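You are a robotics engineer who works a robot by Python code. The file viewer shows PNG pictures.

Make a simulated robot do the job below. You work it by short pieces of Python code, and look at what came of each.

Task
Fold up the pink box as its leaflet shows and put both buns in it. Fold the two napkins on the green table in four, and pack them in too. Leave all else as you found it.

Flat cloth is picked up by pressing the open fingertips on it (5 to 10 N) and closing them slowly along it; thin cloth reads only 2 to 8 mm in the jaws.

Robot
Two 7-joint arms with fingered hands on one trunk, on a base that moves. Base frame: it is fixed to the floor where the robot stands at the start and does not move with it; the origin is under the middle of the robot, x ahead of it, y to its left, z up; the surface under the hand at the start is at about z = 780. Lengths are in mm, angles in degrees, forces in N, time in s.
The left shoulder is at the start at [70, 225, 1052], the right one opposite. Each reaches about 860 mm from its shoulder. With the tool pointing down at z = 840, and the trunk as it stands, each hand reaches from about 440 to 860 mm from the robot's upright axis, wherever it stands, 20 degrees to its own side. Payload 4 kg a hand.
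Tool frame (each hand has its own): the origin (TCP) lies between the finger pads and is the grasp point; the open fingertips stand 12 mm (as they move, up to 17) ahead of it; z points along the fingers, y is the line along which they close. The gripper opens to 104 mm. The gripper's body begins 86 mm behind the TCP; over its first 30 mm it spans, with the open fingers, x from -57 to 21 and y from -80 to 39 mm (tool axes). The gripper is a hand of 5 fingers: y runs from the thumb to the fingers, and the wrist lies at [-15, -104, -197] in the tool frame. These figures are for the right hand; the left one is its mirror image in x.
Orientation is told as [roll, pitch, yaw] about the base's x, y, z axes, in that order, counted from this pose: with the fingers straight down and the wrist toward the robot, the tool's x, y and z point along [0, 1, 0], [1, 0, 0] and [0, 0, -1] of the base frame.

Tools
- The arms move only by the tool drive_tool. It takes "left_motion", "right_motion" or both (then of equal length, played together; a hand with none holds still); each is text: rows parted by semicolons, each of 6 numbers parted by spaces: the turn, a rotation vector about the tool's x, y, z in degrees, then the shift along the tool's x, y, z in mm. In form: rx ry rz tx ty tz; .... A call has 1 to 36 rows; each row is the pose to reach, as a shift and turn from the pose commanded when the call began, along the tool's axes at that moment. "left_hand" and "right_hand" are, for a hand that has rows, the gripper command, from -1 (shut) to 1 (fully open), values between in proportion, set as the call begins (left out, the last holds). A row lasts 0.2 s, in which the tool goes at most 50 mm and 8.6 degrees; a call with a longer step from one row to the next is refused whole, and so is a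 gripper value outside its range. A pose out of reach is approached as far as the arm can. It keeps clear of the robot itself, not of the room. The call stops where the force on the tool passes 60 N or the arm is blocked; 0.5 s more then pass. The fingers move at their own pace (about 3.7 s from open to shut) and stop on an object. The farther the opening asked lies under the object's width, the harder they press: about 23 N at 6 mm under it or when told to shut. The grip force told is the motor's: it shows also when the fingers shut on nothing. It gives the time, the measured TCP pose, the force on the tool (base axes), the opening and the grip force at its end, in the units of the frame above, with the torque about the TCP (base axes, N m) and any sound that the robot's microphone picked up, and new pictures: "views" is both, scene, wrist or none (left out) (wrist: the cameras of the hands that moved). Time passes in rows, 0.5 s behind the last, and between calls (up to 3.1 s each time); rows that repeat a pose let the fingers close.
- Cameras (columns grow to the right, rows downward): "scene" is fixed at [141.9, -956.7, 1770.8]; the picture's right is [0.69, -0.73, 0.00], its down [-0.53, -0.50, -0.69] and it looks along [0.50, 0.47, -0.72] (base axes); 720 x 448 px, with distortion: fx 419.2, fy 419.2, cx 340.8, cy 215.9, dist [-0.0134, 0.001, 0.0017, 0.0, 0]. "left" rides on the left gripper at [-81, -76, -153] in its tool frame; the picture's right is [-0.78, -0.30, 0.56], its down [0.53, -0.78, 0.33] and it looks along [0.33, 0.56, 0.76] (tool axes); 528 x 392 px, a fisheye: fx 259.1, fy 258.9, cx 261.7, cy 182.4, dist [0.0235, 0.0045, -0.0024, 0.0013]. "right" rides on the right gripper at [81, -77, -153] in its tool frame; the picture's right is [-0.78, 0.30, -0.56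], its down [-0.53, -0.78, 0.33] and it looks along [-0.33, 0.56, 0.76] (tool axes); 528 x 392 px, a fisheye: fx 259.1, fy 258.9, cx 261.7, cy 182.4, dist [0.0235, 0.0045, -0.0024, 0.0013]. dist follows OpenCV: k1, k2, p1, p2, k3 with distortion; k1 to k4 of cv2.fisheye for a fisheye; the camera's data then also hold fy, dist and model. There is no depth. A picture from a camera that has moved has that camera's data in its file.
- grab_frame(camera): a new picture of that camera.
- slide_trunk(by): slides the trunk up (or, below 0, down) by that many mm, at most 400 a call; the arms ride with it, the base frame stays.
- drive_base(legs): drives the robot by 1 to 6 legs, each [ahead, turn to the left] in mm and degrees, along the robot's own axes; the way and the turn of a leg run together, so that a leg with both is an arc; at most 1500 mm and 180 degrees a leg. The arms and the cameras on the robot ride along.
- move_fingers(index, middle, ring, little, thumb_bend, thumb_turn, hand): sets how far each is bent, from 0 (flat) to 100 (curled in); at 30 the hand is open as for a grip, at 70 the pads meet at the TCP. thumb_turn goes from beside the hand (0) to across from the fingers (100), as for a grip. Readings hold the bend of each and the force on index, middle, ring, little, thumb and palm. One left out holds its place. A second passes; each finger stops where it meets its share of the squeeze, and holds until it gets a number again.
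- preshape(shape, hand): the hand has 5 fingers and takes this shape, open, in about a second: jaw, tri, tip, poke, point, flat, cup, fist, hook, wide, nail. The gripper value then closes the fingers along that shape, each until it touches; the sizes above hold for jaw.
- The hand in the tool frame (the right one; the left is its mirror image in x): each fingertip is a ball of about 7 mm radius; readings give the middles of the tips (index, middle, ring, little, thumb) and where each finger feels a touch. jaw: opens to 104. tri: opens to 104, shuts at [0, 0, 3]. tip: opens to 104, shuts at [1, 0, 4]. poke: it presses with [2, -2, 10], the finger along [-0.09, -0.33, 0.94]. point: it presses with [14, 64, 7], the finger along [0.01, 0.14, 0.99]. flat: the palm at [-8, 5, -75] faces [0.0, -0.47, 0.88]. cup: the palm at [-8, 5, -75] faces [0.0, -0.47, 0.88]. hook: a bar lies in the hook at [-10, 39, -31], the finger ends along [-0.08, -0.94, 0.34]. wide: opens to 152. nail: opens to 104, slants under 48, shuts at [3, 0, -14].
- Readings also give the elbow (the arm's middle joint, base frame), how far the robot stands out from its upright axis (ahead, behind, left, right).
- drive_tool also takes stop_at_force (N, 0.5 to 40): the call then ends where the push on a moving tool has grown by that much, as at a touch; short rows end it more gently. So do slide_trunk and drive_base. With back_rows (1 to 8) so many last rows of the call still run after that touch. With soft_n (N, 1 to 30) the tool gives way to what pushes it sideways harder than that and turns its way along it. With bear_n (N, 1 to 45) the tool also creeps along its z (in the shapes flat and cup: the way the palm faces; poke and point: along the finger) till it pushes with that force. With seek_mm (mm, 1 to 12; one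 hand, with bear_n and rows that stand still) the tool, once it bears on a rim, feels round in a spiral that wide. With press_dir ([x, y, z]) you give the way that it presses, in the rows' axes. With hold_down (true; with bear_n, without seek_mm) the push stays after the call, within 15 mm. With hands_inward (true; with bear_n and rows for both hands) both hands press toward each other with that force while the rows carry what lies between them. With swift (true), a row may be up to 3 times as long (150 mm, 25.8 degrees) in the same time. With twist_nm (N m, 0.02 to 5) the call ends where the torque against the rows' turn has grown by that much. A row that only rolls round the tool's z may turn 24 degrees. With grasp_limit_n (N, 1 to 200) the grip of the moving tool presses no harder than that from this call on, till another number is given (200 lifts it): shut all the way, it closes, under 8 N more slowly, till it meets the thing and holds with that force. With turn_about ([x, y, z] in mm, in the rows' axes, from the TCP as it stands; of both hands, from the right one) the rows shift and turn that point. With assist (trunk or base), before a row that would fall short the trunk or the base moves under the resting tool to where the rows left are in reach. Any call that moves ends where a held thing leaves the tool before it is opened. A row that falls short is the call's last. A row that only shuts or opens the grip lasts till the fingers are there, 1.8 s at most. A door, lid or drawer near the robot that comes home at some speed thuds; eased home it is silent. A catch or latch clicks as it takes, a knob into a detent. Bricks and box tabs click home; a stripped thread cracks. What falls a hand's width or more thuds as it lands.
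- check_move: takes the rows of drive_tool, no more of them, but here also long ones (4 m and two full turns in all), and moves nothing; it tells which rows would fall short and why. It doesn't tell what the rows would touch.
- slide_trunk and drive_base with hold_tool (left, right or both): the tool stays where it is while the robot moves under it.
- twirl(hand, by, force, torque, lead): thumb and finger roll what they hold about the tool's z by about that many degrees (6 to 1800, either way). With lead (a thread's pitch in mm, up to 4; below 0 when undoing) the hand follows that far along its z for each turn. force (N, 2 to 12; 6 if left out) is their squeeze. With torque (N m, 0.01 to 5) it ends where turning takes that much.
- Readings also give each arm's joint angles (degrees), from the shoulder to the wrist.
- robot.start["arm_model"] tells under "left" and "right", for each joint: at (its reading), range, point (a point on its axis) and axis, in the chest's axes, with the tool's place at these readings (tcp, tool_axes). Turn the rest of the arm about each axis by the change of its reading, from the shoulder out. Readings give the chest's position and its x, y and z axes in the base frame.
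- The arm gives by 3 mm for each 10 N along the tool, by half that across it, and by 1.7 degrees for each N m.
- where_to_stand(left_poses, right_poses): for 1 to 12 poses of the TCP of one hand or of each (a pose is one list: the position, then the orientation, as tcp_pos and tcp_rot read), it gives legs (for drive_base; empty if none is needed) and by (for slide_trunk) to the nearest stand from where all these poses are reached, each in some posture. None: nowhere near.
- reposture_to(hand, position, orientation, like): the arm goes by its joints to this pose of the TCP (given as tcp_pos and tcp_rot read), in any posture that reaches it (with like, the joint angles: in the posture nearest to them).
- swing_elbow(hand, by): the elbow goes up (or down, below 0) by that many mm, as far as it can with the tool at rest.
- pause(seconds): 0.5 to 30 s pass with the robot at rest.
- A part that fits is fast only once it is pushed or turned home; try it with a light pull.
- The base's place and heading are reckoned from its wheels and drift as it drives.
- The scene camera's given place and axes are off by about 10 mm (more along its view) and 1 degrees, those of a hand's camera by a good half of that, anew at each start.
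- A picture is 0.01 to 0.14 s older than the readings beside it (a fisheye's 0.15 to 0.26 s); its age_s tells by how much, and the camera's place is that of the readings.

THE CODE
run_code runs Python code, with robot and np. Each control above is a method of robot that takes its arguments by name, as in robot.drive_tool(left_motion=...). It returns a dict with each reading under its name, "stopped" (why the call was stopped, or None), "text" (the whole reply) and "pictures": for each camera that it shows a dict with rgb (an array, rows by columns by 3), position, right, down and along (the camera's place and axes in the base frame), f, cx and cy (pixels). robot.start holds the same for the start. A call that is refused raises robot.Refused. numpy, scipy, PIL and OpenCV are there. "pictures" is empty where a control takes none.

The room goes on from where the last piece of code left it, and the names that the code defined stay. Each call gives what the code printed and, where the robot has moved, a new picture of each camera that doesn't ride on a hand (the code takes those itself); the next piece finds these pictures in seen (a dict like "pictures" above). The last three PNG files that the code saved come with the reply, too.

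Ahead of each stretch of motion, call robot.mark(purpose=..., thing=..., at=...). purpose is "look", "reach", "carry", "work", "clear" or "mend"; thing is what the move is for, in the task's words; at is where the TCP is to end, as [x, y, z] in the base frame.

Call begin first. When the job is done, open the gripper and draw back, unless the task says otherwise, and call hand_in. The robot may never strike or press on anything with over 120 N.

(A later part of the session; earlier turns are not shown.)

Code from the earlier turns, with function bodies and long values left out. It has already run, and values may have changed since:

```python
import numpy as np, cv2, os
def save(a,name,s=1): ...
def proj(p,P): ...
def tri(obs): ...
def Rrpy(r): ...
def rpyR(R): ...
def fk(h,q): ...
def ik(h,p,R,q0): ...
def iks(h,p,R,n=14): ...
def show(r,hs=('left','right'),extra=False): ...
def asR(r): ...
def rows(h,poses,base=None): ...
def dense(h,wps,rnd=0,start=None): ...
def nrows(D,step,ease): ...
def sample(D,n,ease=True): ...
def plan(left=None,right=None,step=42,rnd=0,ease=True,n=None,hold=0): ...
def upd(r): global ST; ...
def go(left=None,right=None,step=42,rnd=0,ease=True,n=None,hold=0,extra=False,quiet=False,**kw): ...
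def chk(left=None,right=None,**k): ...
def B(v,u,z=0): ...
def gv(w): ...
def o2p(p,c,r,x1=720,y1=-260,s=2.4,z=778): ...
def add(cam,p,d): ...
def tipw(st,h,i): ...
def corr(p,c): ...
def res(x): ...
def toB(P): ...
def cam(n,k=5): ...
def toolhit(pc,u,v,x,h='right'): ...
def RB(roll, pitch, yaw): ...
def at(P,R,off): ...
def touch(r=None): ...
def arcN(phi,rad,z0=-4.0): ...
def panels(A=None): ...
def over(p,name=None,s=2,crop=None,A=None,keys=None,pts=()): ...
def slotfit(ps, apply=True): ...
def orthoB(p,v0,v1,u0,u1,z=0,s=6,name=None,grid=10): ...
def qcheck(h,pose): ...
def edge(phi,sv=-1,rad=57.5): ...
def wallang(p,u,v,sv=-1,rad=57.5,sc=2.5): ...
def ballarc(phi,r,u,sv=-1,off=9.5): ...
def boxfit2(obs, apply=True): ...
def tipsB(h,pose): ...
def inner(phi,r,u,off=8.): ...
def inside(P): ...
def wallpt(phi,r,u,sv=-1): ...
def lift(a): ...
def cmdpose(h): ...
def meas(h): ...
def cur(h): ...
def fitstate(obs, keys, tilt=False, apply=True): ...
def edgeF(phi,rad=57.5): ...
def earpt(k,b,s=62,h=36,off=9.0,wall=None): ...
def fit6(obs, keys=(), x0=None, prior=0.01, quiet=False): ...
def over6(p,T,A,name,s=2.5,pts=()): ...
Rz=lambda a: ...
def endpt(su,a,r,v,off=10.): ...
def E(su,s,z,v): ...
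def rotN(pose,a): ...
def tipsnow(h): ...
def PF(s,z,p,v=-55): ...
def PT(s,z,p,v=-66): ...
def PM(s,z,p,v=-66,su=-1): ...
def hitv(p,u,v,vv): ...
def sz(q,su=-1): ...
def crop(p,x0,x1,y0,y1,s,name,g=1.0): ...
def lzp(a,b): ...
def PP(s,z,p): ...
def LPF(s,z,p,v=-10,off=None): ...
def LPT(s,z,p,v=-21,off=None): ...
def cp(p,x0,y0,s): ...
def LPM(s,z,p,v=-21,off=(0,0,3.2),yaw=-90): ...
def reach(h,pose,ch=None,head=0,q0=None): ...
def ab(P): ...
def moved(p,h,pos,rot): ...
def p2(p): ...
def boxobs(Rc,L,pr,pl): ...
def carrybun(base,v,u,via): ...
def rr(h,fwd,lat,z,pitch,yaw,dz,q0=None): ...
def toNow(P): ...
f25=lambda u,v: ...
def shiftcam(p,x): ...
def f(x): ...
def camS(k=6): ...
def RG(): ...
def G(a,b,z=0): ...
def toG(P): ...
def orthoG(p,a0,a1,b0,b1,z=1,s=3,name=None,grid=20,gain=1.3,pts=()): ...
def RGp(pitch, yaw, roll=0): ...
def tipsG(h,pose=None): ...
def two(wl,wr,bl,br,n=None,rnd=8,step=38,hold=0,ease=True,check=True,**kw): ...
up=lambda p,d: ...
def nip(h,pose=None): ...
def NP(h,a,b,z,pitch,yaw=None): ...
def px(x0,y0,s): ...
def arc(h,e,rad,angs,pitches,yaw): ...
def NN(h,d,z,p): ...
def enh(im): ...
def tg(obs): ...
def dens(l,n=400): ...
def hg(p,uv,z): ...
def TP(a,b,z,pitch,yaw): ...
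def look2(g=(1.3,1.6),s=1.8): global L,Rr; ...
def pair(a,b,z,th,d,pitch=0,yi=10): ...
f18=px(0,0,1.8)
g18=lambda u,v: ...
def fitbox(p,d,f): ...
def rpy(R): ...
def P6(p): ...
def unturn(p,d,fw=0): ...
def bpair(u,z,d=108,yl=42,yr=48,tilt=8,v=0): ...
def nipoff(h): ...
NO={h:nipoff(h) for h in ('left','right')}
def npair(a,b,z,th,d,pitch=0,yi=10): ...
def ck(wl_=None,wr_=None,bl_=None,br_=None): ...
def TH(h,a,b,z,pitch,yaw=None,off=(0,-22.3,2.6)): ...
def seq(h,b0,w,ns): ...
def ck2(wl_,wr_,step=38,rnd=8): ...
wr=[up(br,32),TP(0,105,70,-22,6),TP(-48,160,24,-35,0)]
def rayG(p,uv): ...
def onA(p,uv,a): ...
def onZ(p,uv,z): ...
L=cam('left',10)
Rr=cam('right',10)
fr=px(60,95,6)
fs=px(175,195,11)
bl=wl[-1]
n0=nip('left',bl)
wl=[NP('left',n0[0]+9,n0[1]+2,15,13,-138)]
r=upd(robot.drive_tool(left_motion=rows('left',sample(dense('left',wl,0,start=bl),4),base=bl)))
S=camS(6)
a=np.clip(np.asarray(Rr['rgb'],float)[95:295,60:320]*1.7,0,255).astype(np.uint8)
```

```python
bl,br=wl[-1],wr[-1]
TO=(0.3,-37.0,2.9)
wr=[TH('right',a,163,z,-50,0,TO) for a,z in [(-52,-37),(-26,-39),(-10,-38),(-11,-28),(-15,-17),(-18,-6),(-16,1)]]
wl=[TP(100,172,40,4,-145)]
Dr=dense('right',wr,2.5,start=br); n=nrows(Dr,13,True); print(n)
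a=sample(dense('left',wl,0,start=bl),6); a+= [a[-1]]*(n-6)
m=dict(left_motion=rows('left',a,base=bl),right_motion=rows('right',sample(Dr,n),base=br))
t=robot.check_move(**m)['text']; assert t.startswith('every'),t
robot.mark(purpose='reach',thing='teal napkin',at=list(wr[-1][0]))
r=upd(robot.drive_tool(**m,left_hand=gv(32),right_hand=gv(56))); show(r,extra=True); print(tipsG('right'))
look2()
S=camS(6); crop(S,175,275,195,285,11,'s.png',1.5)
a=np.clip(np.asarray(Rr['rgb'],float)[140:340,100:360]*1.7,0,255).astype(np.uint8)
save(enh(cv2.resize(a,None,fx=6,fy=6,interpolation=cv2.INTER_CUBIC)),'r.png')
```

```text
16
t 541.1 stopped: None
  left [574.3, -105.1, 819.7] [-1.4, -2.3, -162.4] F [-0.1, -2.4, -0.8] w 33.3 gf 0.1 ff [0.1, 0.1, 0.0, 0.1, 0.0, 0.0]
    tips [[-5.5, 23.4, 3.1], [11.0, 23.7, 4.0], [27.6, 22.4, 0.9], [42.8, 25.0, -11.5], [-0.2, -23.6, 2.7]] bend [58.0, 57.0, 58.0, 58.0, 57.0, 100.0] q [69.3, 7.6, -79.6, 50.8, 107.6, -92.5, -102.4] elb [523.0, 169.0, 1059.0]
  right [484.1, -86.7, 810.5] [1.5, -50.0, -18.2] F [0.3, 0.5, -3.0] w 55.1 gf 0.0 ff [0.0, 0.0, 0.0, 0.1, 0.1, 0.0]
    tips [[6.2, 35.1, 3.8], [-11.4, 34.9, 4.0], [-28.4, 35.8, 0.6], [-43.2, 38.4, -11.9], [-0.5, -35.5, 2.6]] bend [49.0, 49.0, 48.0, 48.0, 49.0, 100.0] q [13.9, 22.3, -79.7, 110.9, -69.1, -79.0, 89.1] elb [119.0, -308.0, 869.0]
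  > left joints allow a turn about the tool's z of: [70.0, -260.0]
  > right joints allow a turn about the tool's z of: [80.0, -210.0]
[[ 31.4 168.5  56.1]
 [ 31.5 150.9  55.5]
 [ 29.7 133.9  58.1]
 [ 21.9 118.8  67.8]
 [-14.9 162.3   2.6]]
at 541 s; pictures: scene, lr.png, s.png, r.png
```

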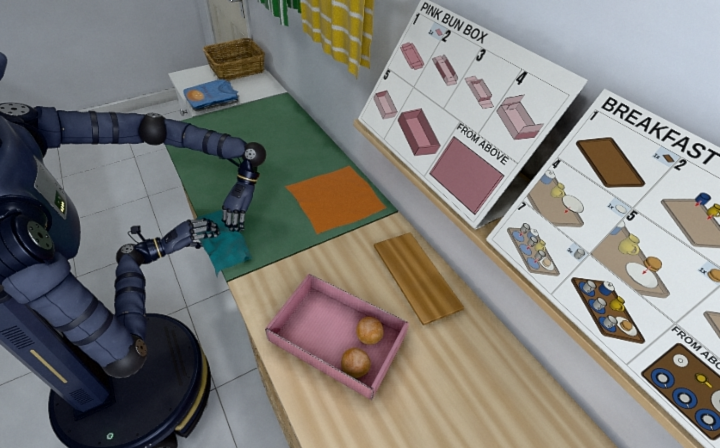

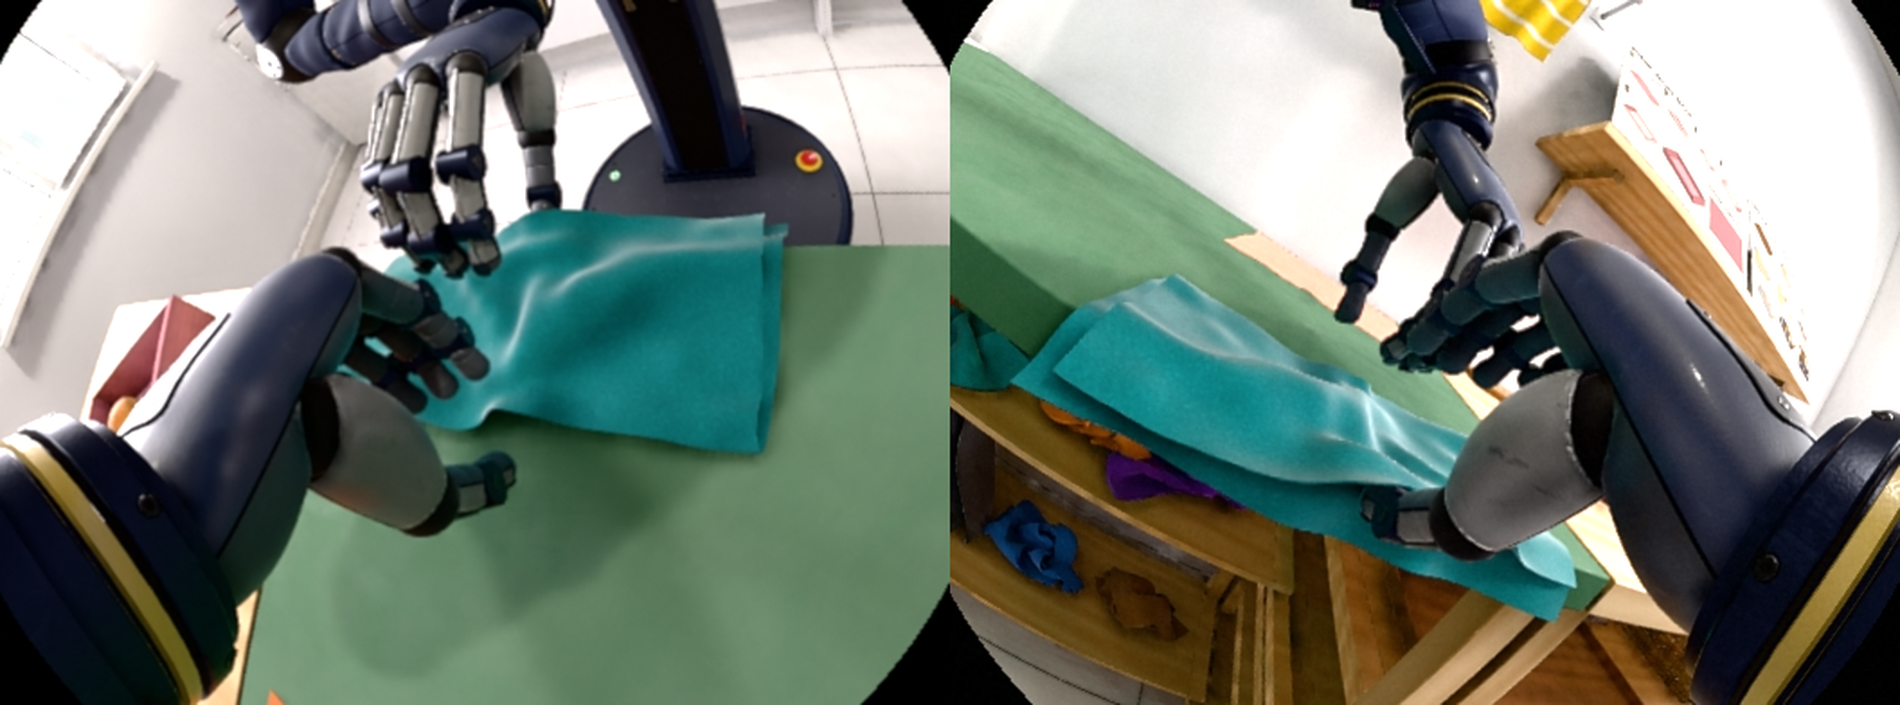

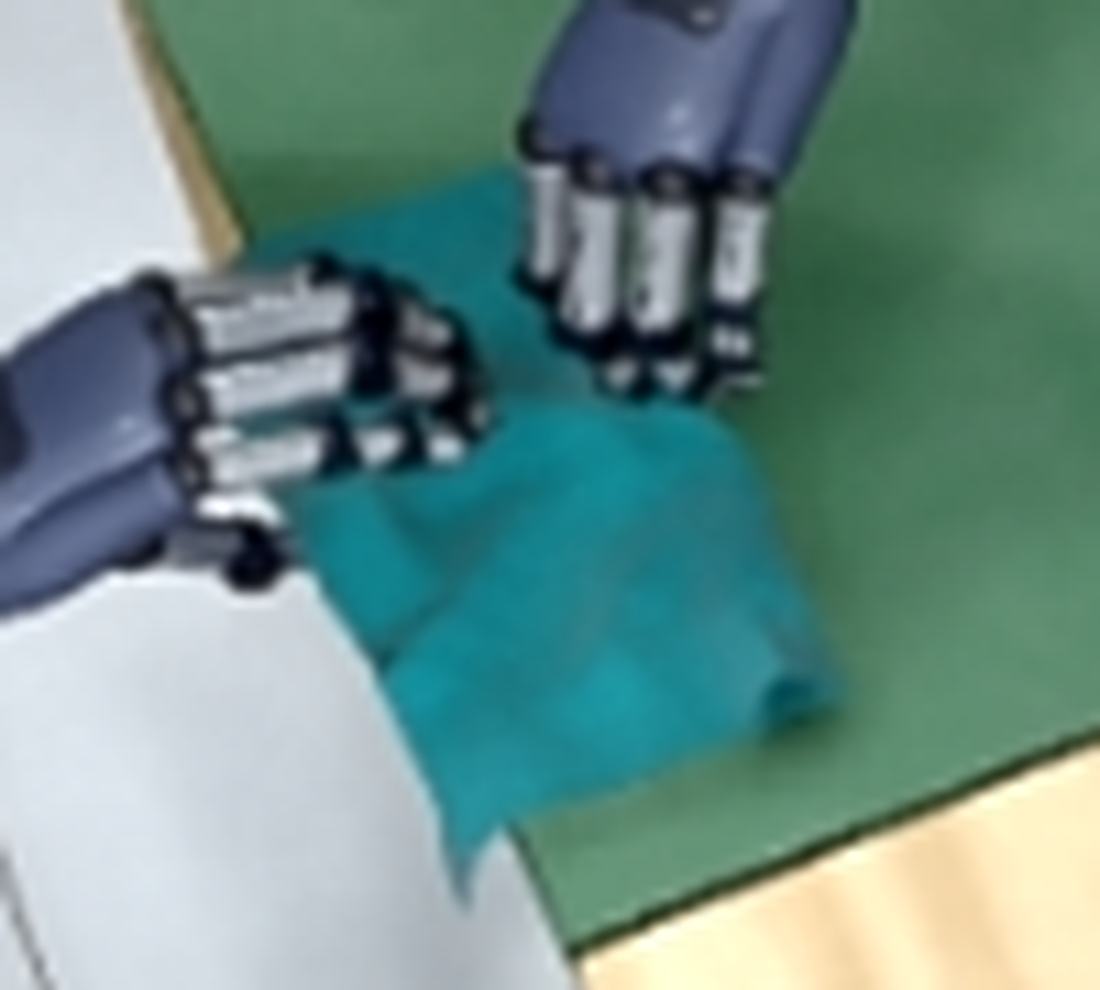

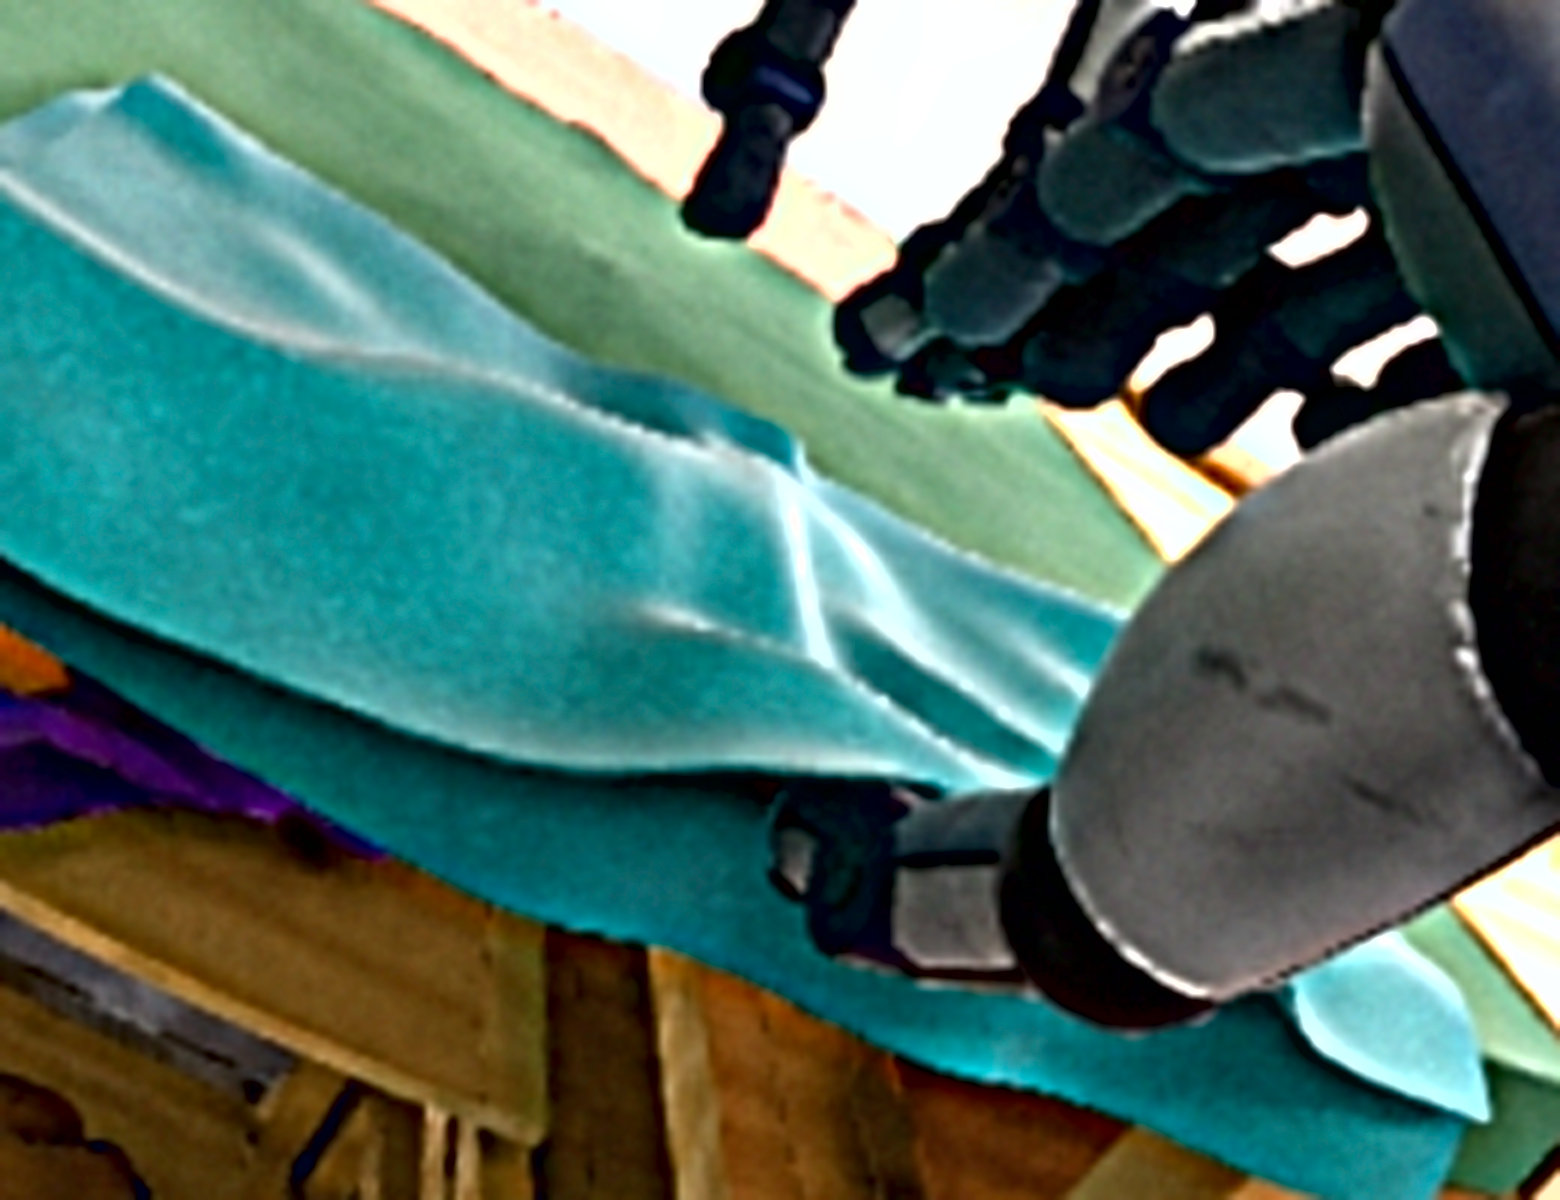

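```python
for q in [(1250,512),(1300,530),(1350,545),(1420,572),(1552,620)]:
    print(q,[onA(Rr,g18(*q),a)[1:].tolist() for a in (-2,-6,-10)])
print('bottom R corner',tg([(Rr,*g18(1552,620)),(S,*px(175,195,11)(466,912))]))
bl,br=wl[-1],wr[-1]
TO=(-0.3,-35.8,2.7)
wr=[TH('right',a,163,z,-50,0,TO) for a,z in [(-17,-10),(-15,-22),(-4,-23)]]
robot.mark(purpose='mend',thing='teal napkin',at=list(wr[-1][0]))
r=upd(robot.drive_tool(right_motion=rows('right',seq('right',br,wr,[1,2,5]),base=br),stop_at_force=5)); show(r,['right'],True); print(tipsG('right')); touch()
look2()
a=np.clip(np.asarray(Rr['rgb'],float)[140:340,100:360]*1.9,0,255).astype(np.uint8)
save(enh(cv2.resize(a,None,fx=6,fy=6,interpolation=cv2.INTER_CUBIC)),'r.png')
```

```text
(1250, 512) [[198.6, -37.4], [199.6, -34.6], [200.7, -31.7]]
(1300, 530) [[176.9, -35.2], [178.5, -32.4], [180.1, -29.6]]
(1350, 545) [[154.5, -32.3], [156.7, -29.5], [158.9, -26.8]]
(1420, 572) [[116.9, -32.4], [120.1, -29.7], [123.2, -27.0]]
(1552, 620) [[16.8, -37.7], [22.5, -34.9], [28.3, -32.0]]
bottom R corner (array([-18.9,  44. , -23.9]), array([1.8, 1.8]))
t 542.8 stopped: stopped in row 4 (right hand): the force on the tool changed by as much as was asked; the commanded pose now lies on the row's line, as far along as the tool got
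  right [483.3, -86.0, 792.0] [1.5, -50.0, -18.2] F [1.8, -0.5, -2.7] w 55.1 gf 0.2 ff [0.0, 0.0, 0.0, 0.0, 0.0, 0.0]
    tips [[6.2, 35.1, 3.8], [-11.4, 34.9, 4.0], [-28.4, 35.8, 0.6], [-43.2, 38.4, -11.9], [-0.5, -35.5, 2.6]] bend [49.0, 49.0, 48.0, 48.0, 49.0, 100.0] q [13.9, 22.1, -80.7, 107.7, -70.1, -78.8, 92.3] elb [119.0, -307.0, 868.0]
  > right joints allow a turn about the tool's z of: [80.0, -200.0]
  > stopped in row 4 (right hand): the force on the tool changed by as much as was asked; the commanded pose now lies on the row's line, as far along as the tool got
[[ 30.4 169.   37.6]
 [ 30.6 151.4  37. ]
 [ 28.7 134.3  39.6]
 [ 20.9 119.3  49.3]
 [-15.9 162.7 -15.9]]
[]
at 543 s; pictures: scene, lr.png, r.png
```

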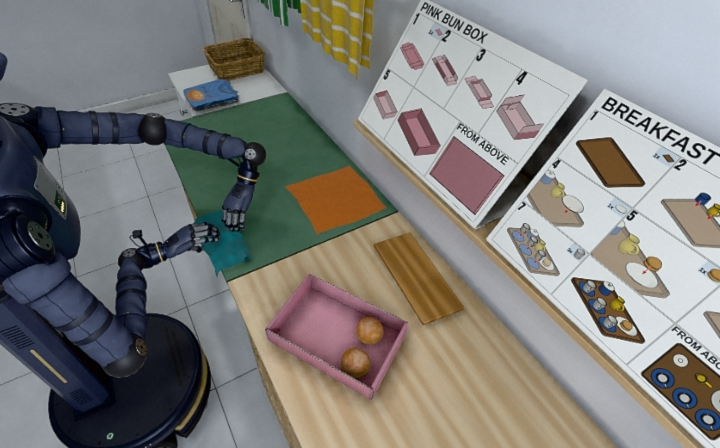

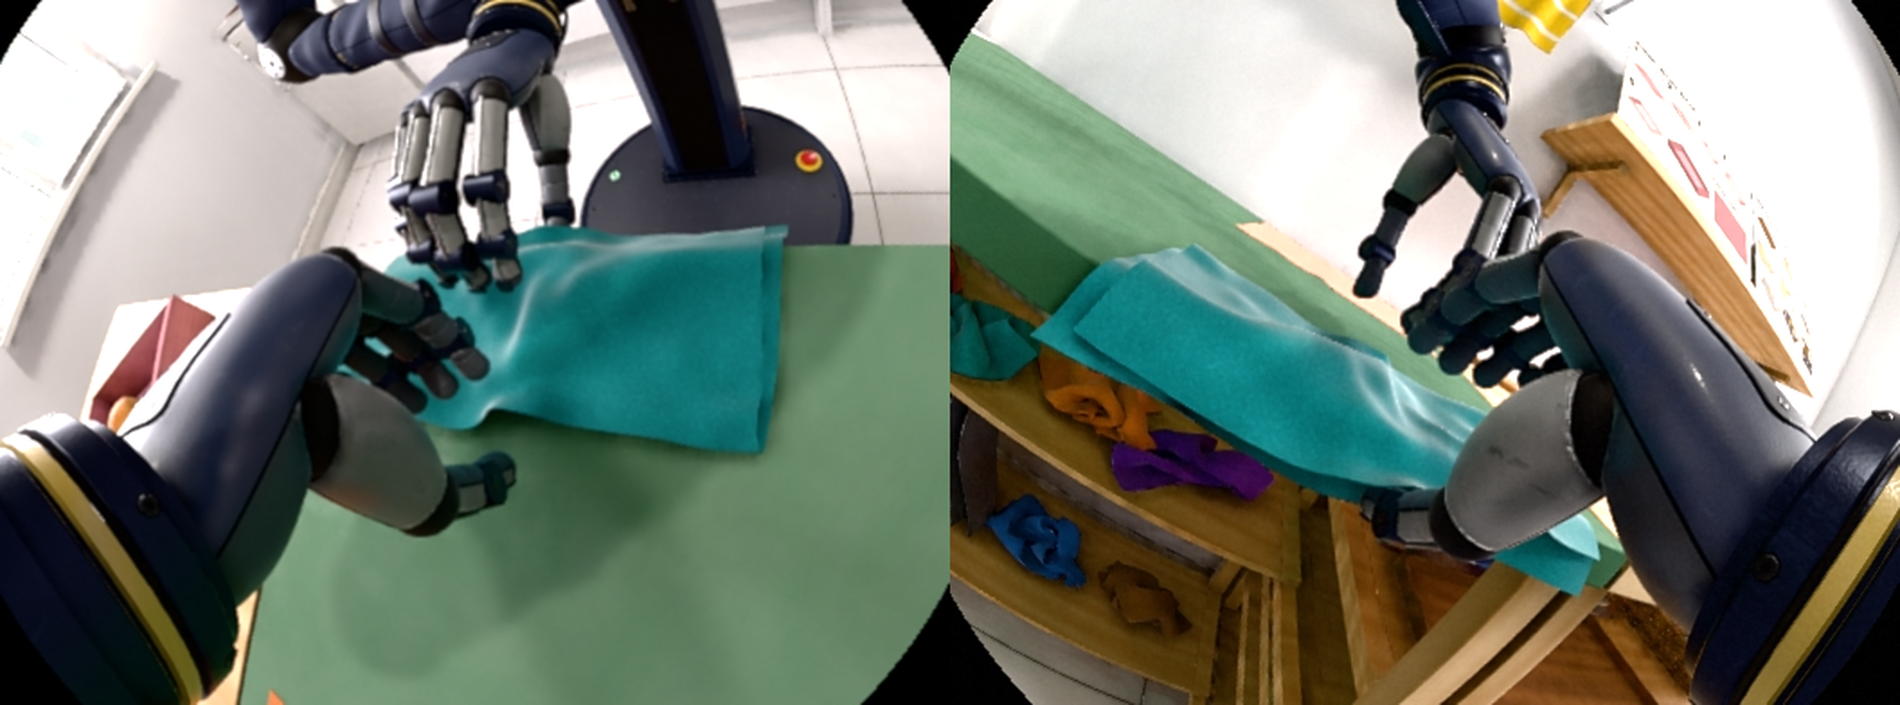

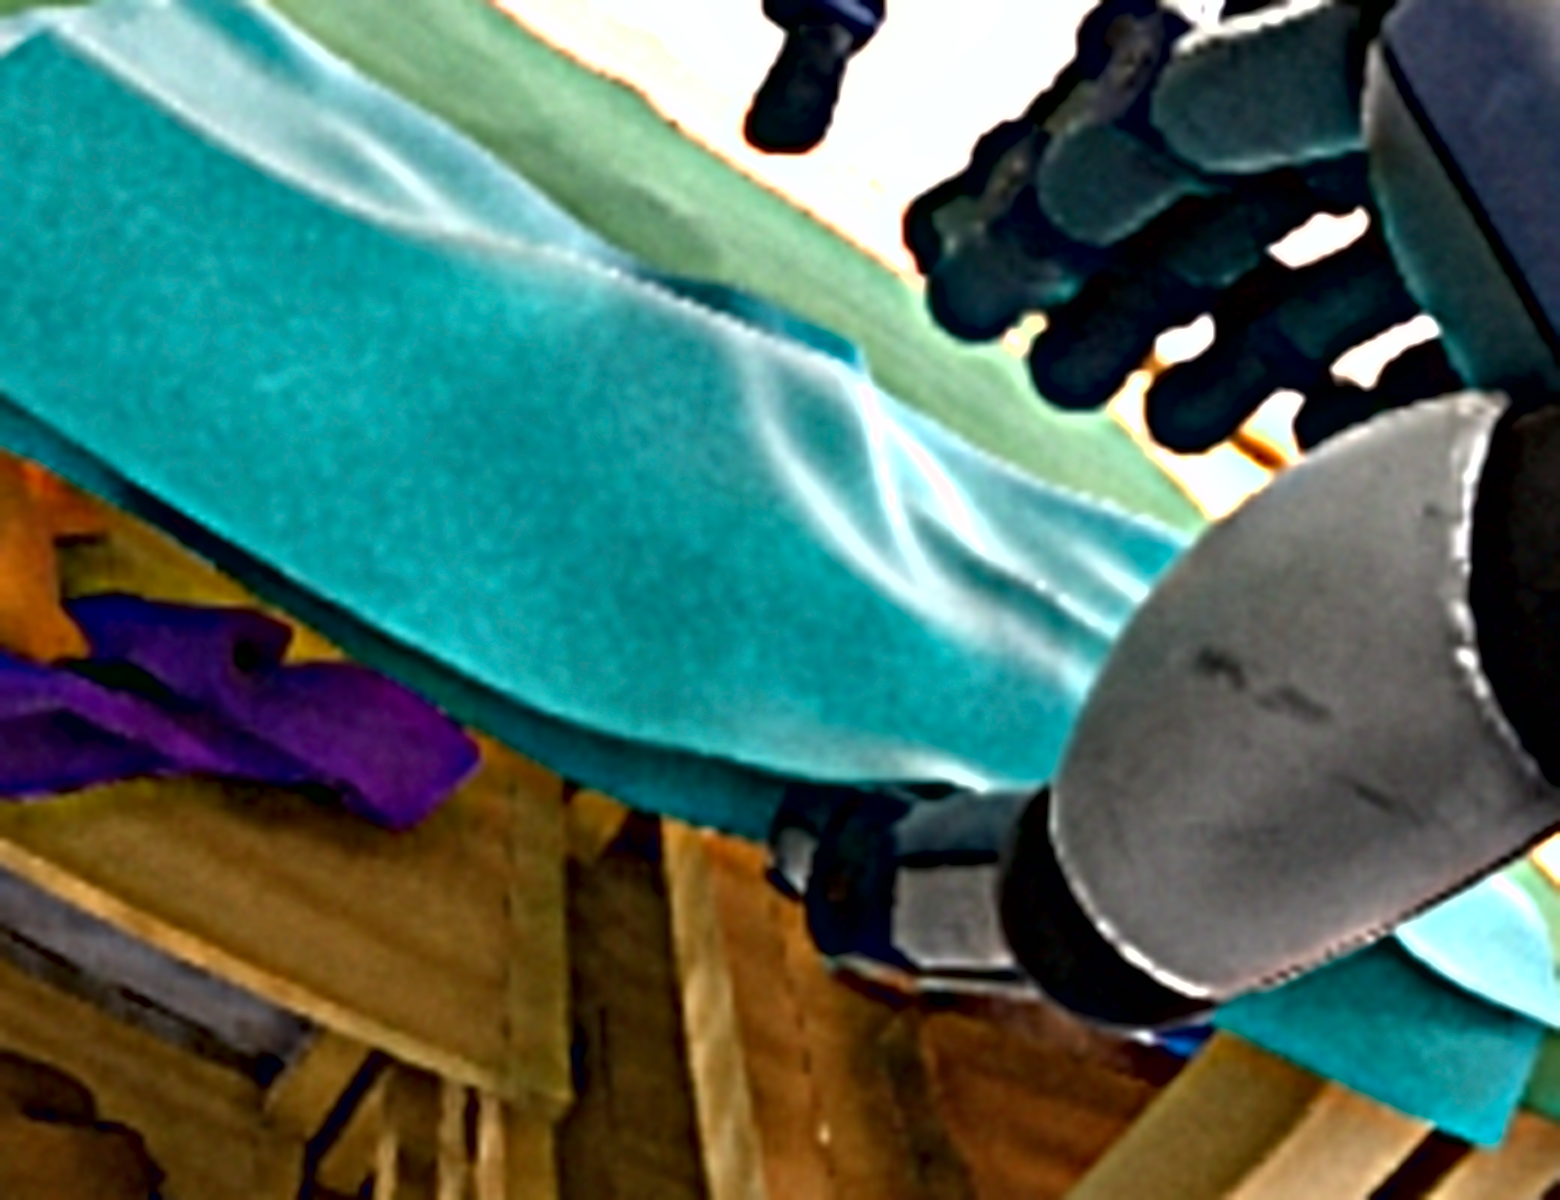

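```python
br=cur('right'); print(toG(br[0]+br[1]@np.array(TO)))
wr=[TH('right',a,163,z,-50,0,TO) for a,z in [(-15,-26),(-9,-27)]]
pd=list(br[1].T@RG()@np.array([1.,0,0]))
robot.mark(purpose='mend',thing='teal napkin',at=list(wr[-1][0]))
r=upd(robot.drive_tool(right_motion=rows('right',seq('right',br,wr,[2,2]),base=br))); show(r,['right'],True); print(tipsG('right')); touch()
look2()
a=np.clip(np.asarray(Rr['rgb'],float)[140:340,100:360]*1.9,0,255).astype(np.uint8)
save(enh(cv2.resize(a,None,fx=6,fy=6,interpolation=cv2.INTER_CUBIC)),'r.png')
```

```text
[-15.9716148  162.91875193 -16.16437075]
t 544.2 stopped: None
  right [490.3, -87.8, 781.0] [0.4, -50.2, -17.9] F [-0.5, -0.6, -1.3] w 55.1 gf 0.1 ff [0.1, 0.0, 0.0, 0.0, 0.0, 0.0]
    tips [[6.2, 35.1, 3.8], [-11.4, 34.9, 4.0], [-28.4, 35.8, 0.6], [-43.2, 38.4, -11.9], [-0.5, -35.5, 2.6]] bend [49.0, 49.0, 48.0, 48.0, 49.0, 100.0] q [14.1, 21.1, -80.4, 104.6, -70.5, -78.3, 93.5] elb [122.0, -302.0, 867.0]
  > right joints allow a turn about the tool's z of: [80.0, -200.0]
[[ 37.6 169.4  26.6]
 [ 37.6 151.8  26.2]
 [ 35.6 134.8  29. ]
 [ 27.6 120.   38.9]
 [ -8.5 163.  -26.9]]
[]
at 544 s; pictures: scene, lr.png, r.png
```

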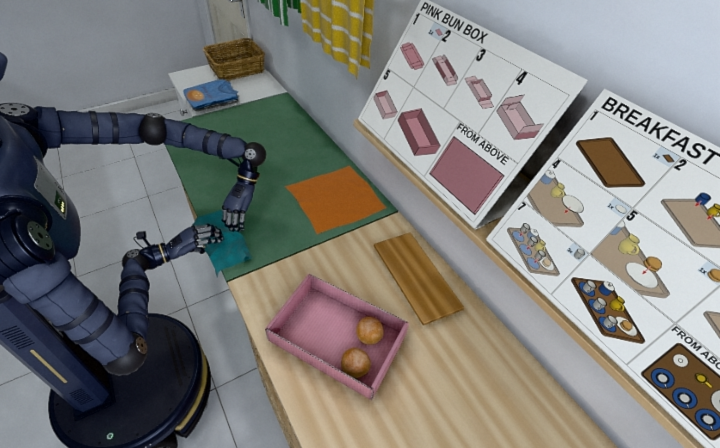

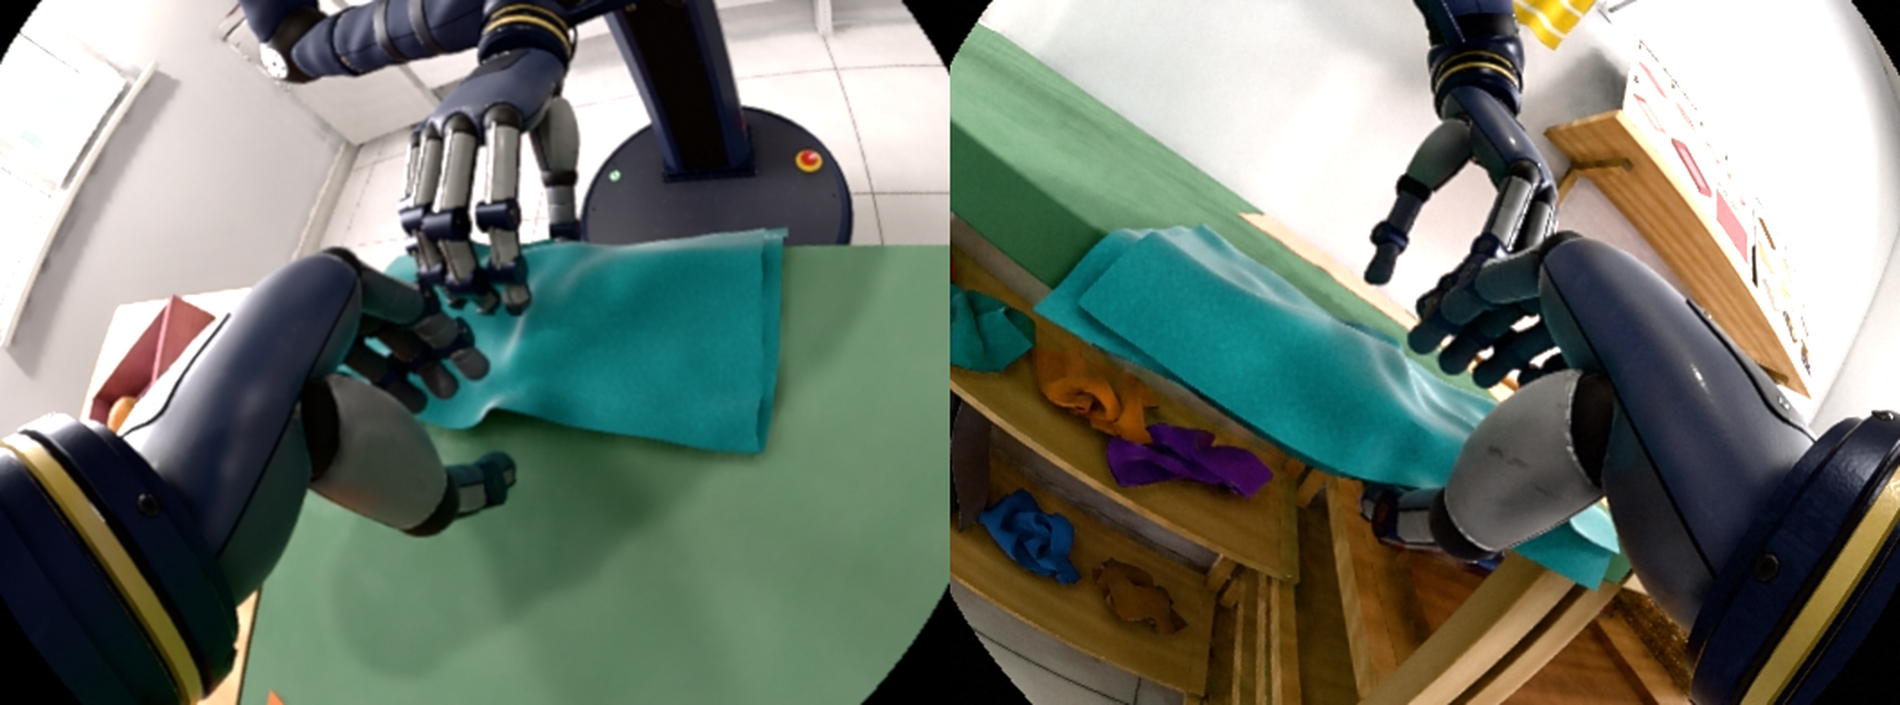

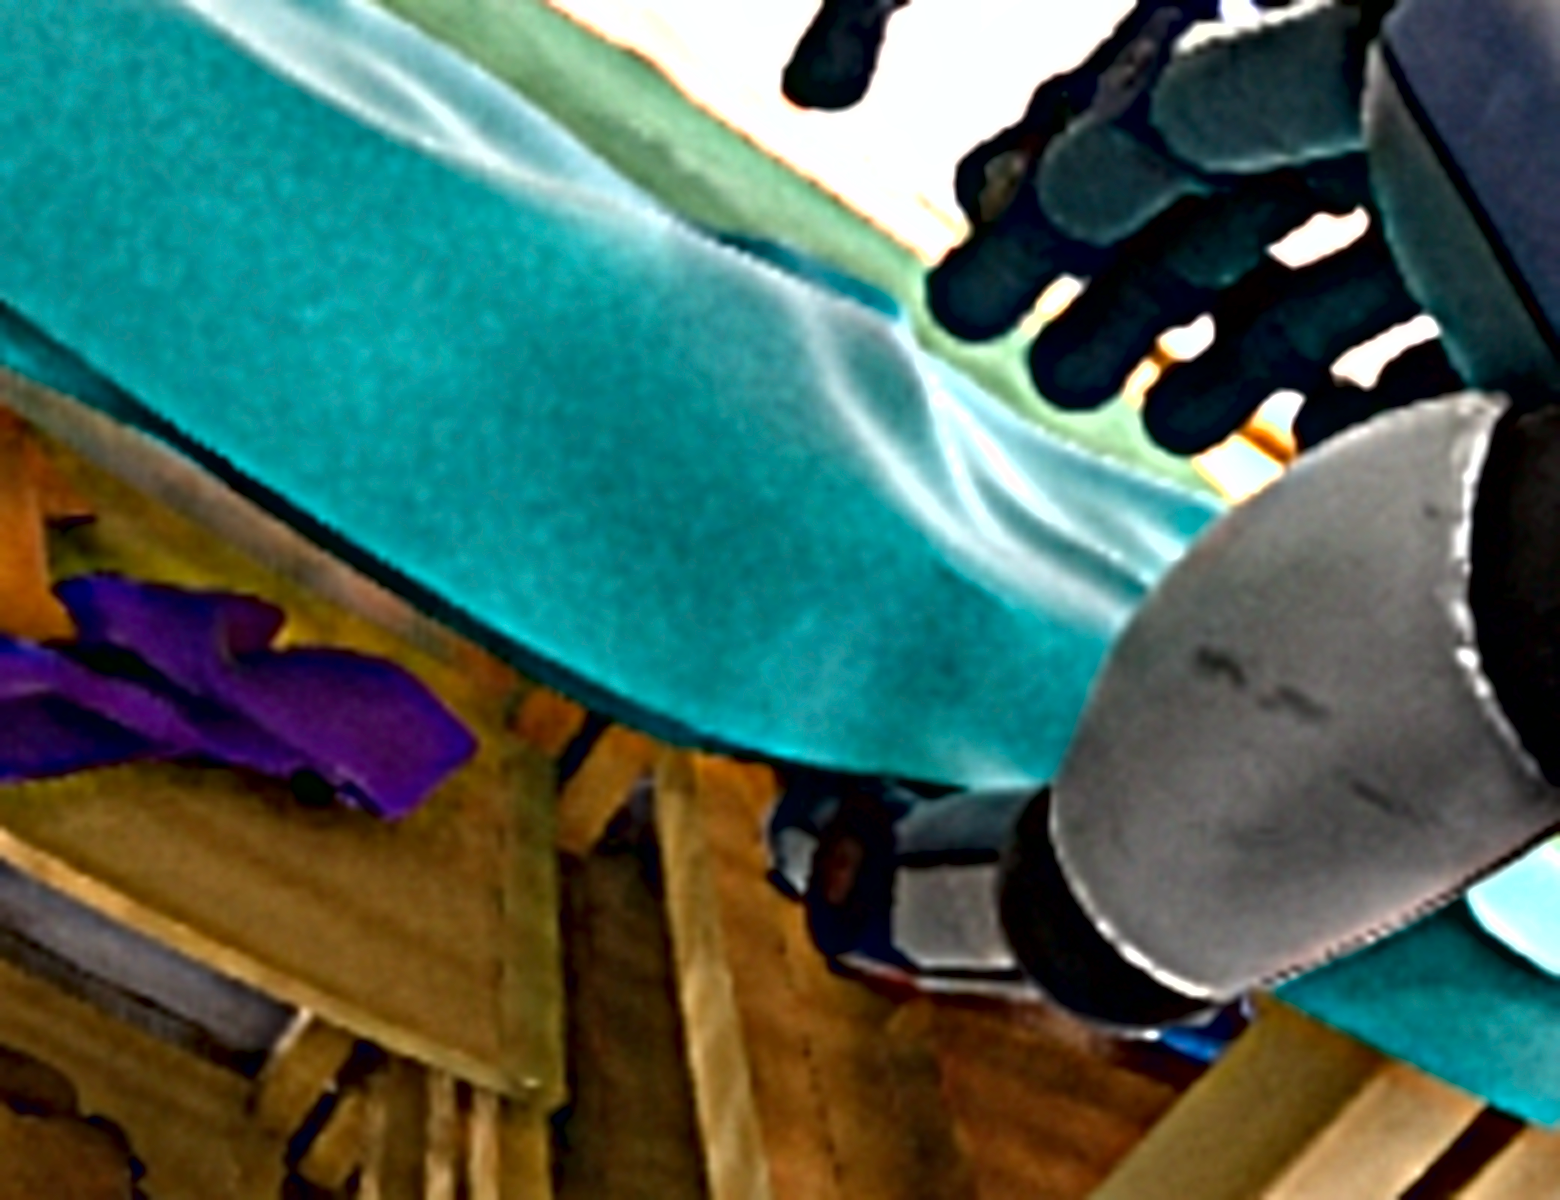

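```python
Rr=cam('right',10)
a=np.clip(np.asarray(Rr['rgb'],float)[90:340,0:380]*2.3,0,255).astype(np.uint8)
im=cv2.resize(a,None,fx=4.5,fy=4.5,interpolation=cv2.INTER_CUBIC)
def dr(pts,c):
    for q in (proj(Rr,np.array([G(*p) for p in pts]))+.5-[0,90])*4.5: cv2.circle(im,(int(q[0]),int(q[1])),2,c,-1)
dr([(0,b,2.5) for b in range(0,420,10)],(255,0,0)); dr([(0,b,-25) for b in range(0,420,10)],(255,255,0)); dr([(0,b,-32) for b in range(0,420,10)],(255,0,255))
t=tipsG('right')[4]; dr([t+8*np.array([np.cos(x),0,np.sin(x)]) for x in np.linspace(0,6.28,16)],(0,255,0))
save(im,'r.png')
```

```text
at 544 s; pictures: r.png
```

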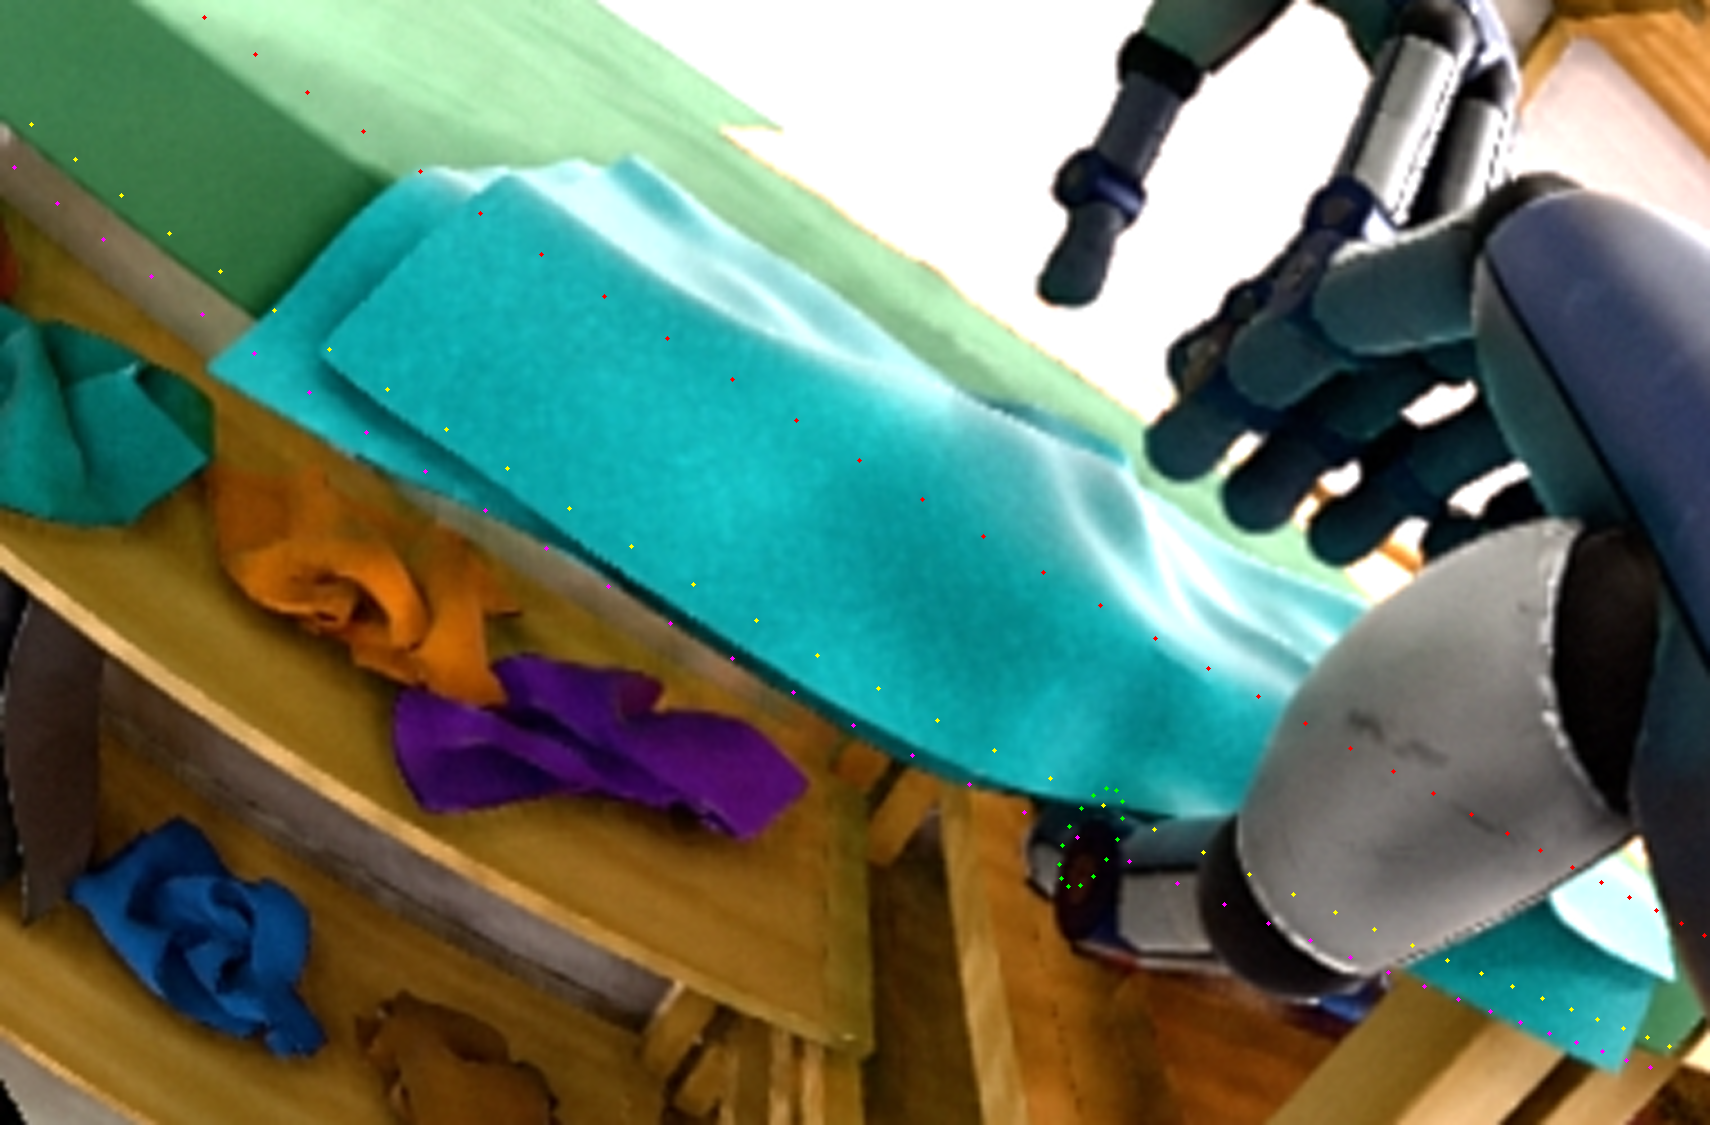

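```python
br=wr[-1]
wr=[TH('right',a,163,z,-50,0,TO) for a,z in [(-7,-25),(-8,-12)]]
robot.mark(purpose='mend',thing='teal napkin',at=list(wr[-1][0]))
r=upd(robot.drive_tool(right_motion=rows('right',seq('right',br,wr,[1,4]),base=br))); show(r,['right'],True); print(tipsG('right')); touch()
look2()
a=np.clip(np.asarray(Rr['rgb'],float)[140:340,100:360]*1.9,0,255).astype(np.uint8)
save(enh(cv2.resize(a,None,fx=6,fy=6,interpolation=cv2.INTER_CUBIC)),'r.png')
```

```text
t 545.5 stopped: None
  right [491.0, -87.6, 796.3] [0.4, -50.1, -17.9] F [2.4, -0.7, -4.2] w 55.4 gf 0.1 ff [0.0, 0.0, 0.1, 0.0, 0.1, 0.0]
    tips [[6.2, 35.1, 3.8], [-11.4, 34.9, 4.0], [-28.4, 35.8, 0.6], [-43.2, 38.4, -11.9], [-0.5, -35.5, 2.6]] bend [49.0, 49.0, 48.0, 48.0, 49.0, 100.0] q [14.2, 21.3, -79.6, 107.4, -69.5, -78.5, 90.8] elb [123.0, -304.0, 867.0]
  > right joints allow a turn about the tool's z of: [80.0, -210.0]
[[ 38.2 169.8  41.8]
 [ 38.2 152.2  41.5]
 [ 36.2 135.2  44.3]
 [ 28.3 120.4  54.2]
 [ -8.  163.4 -11.6]]
[]
at 546 s; pictures: scene, lr.png, r.png
```

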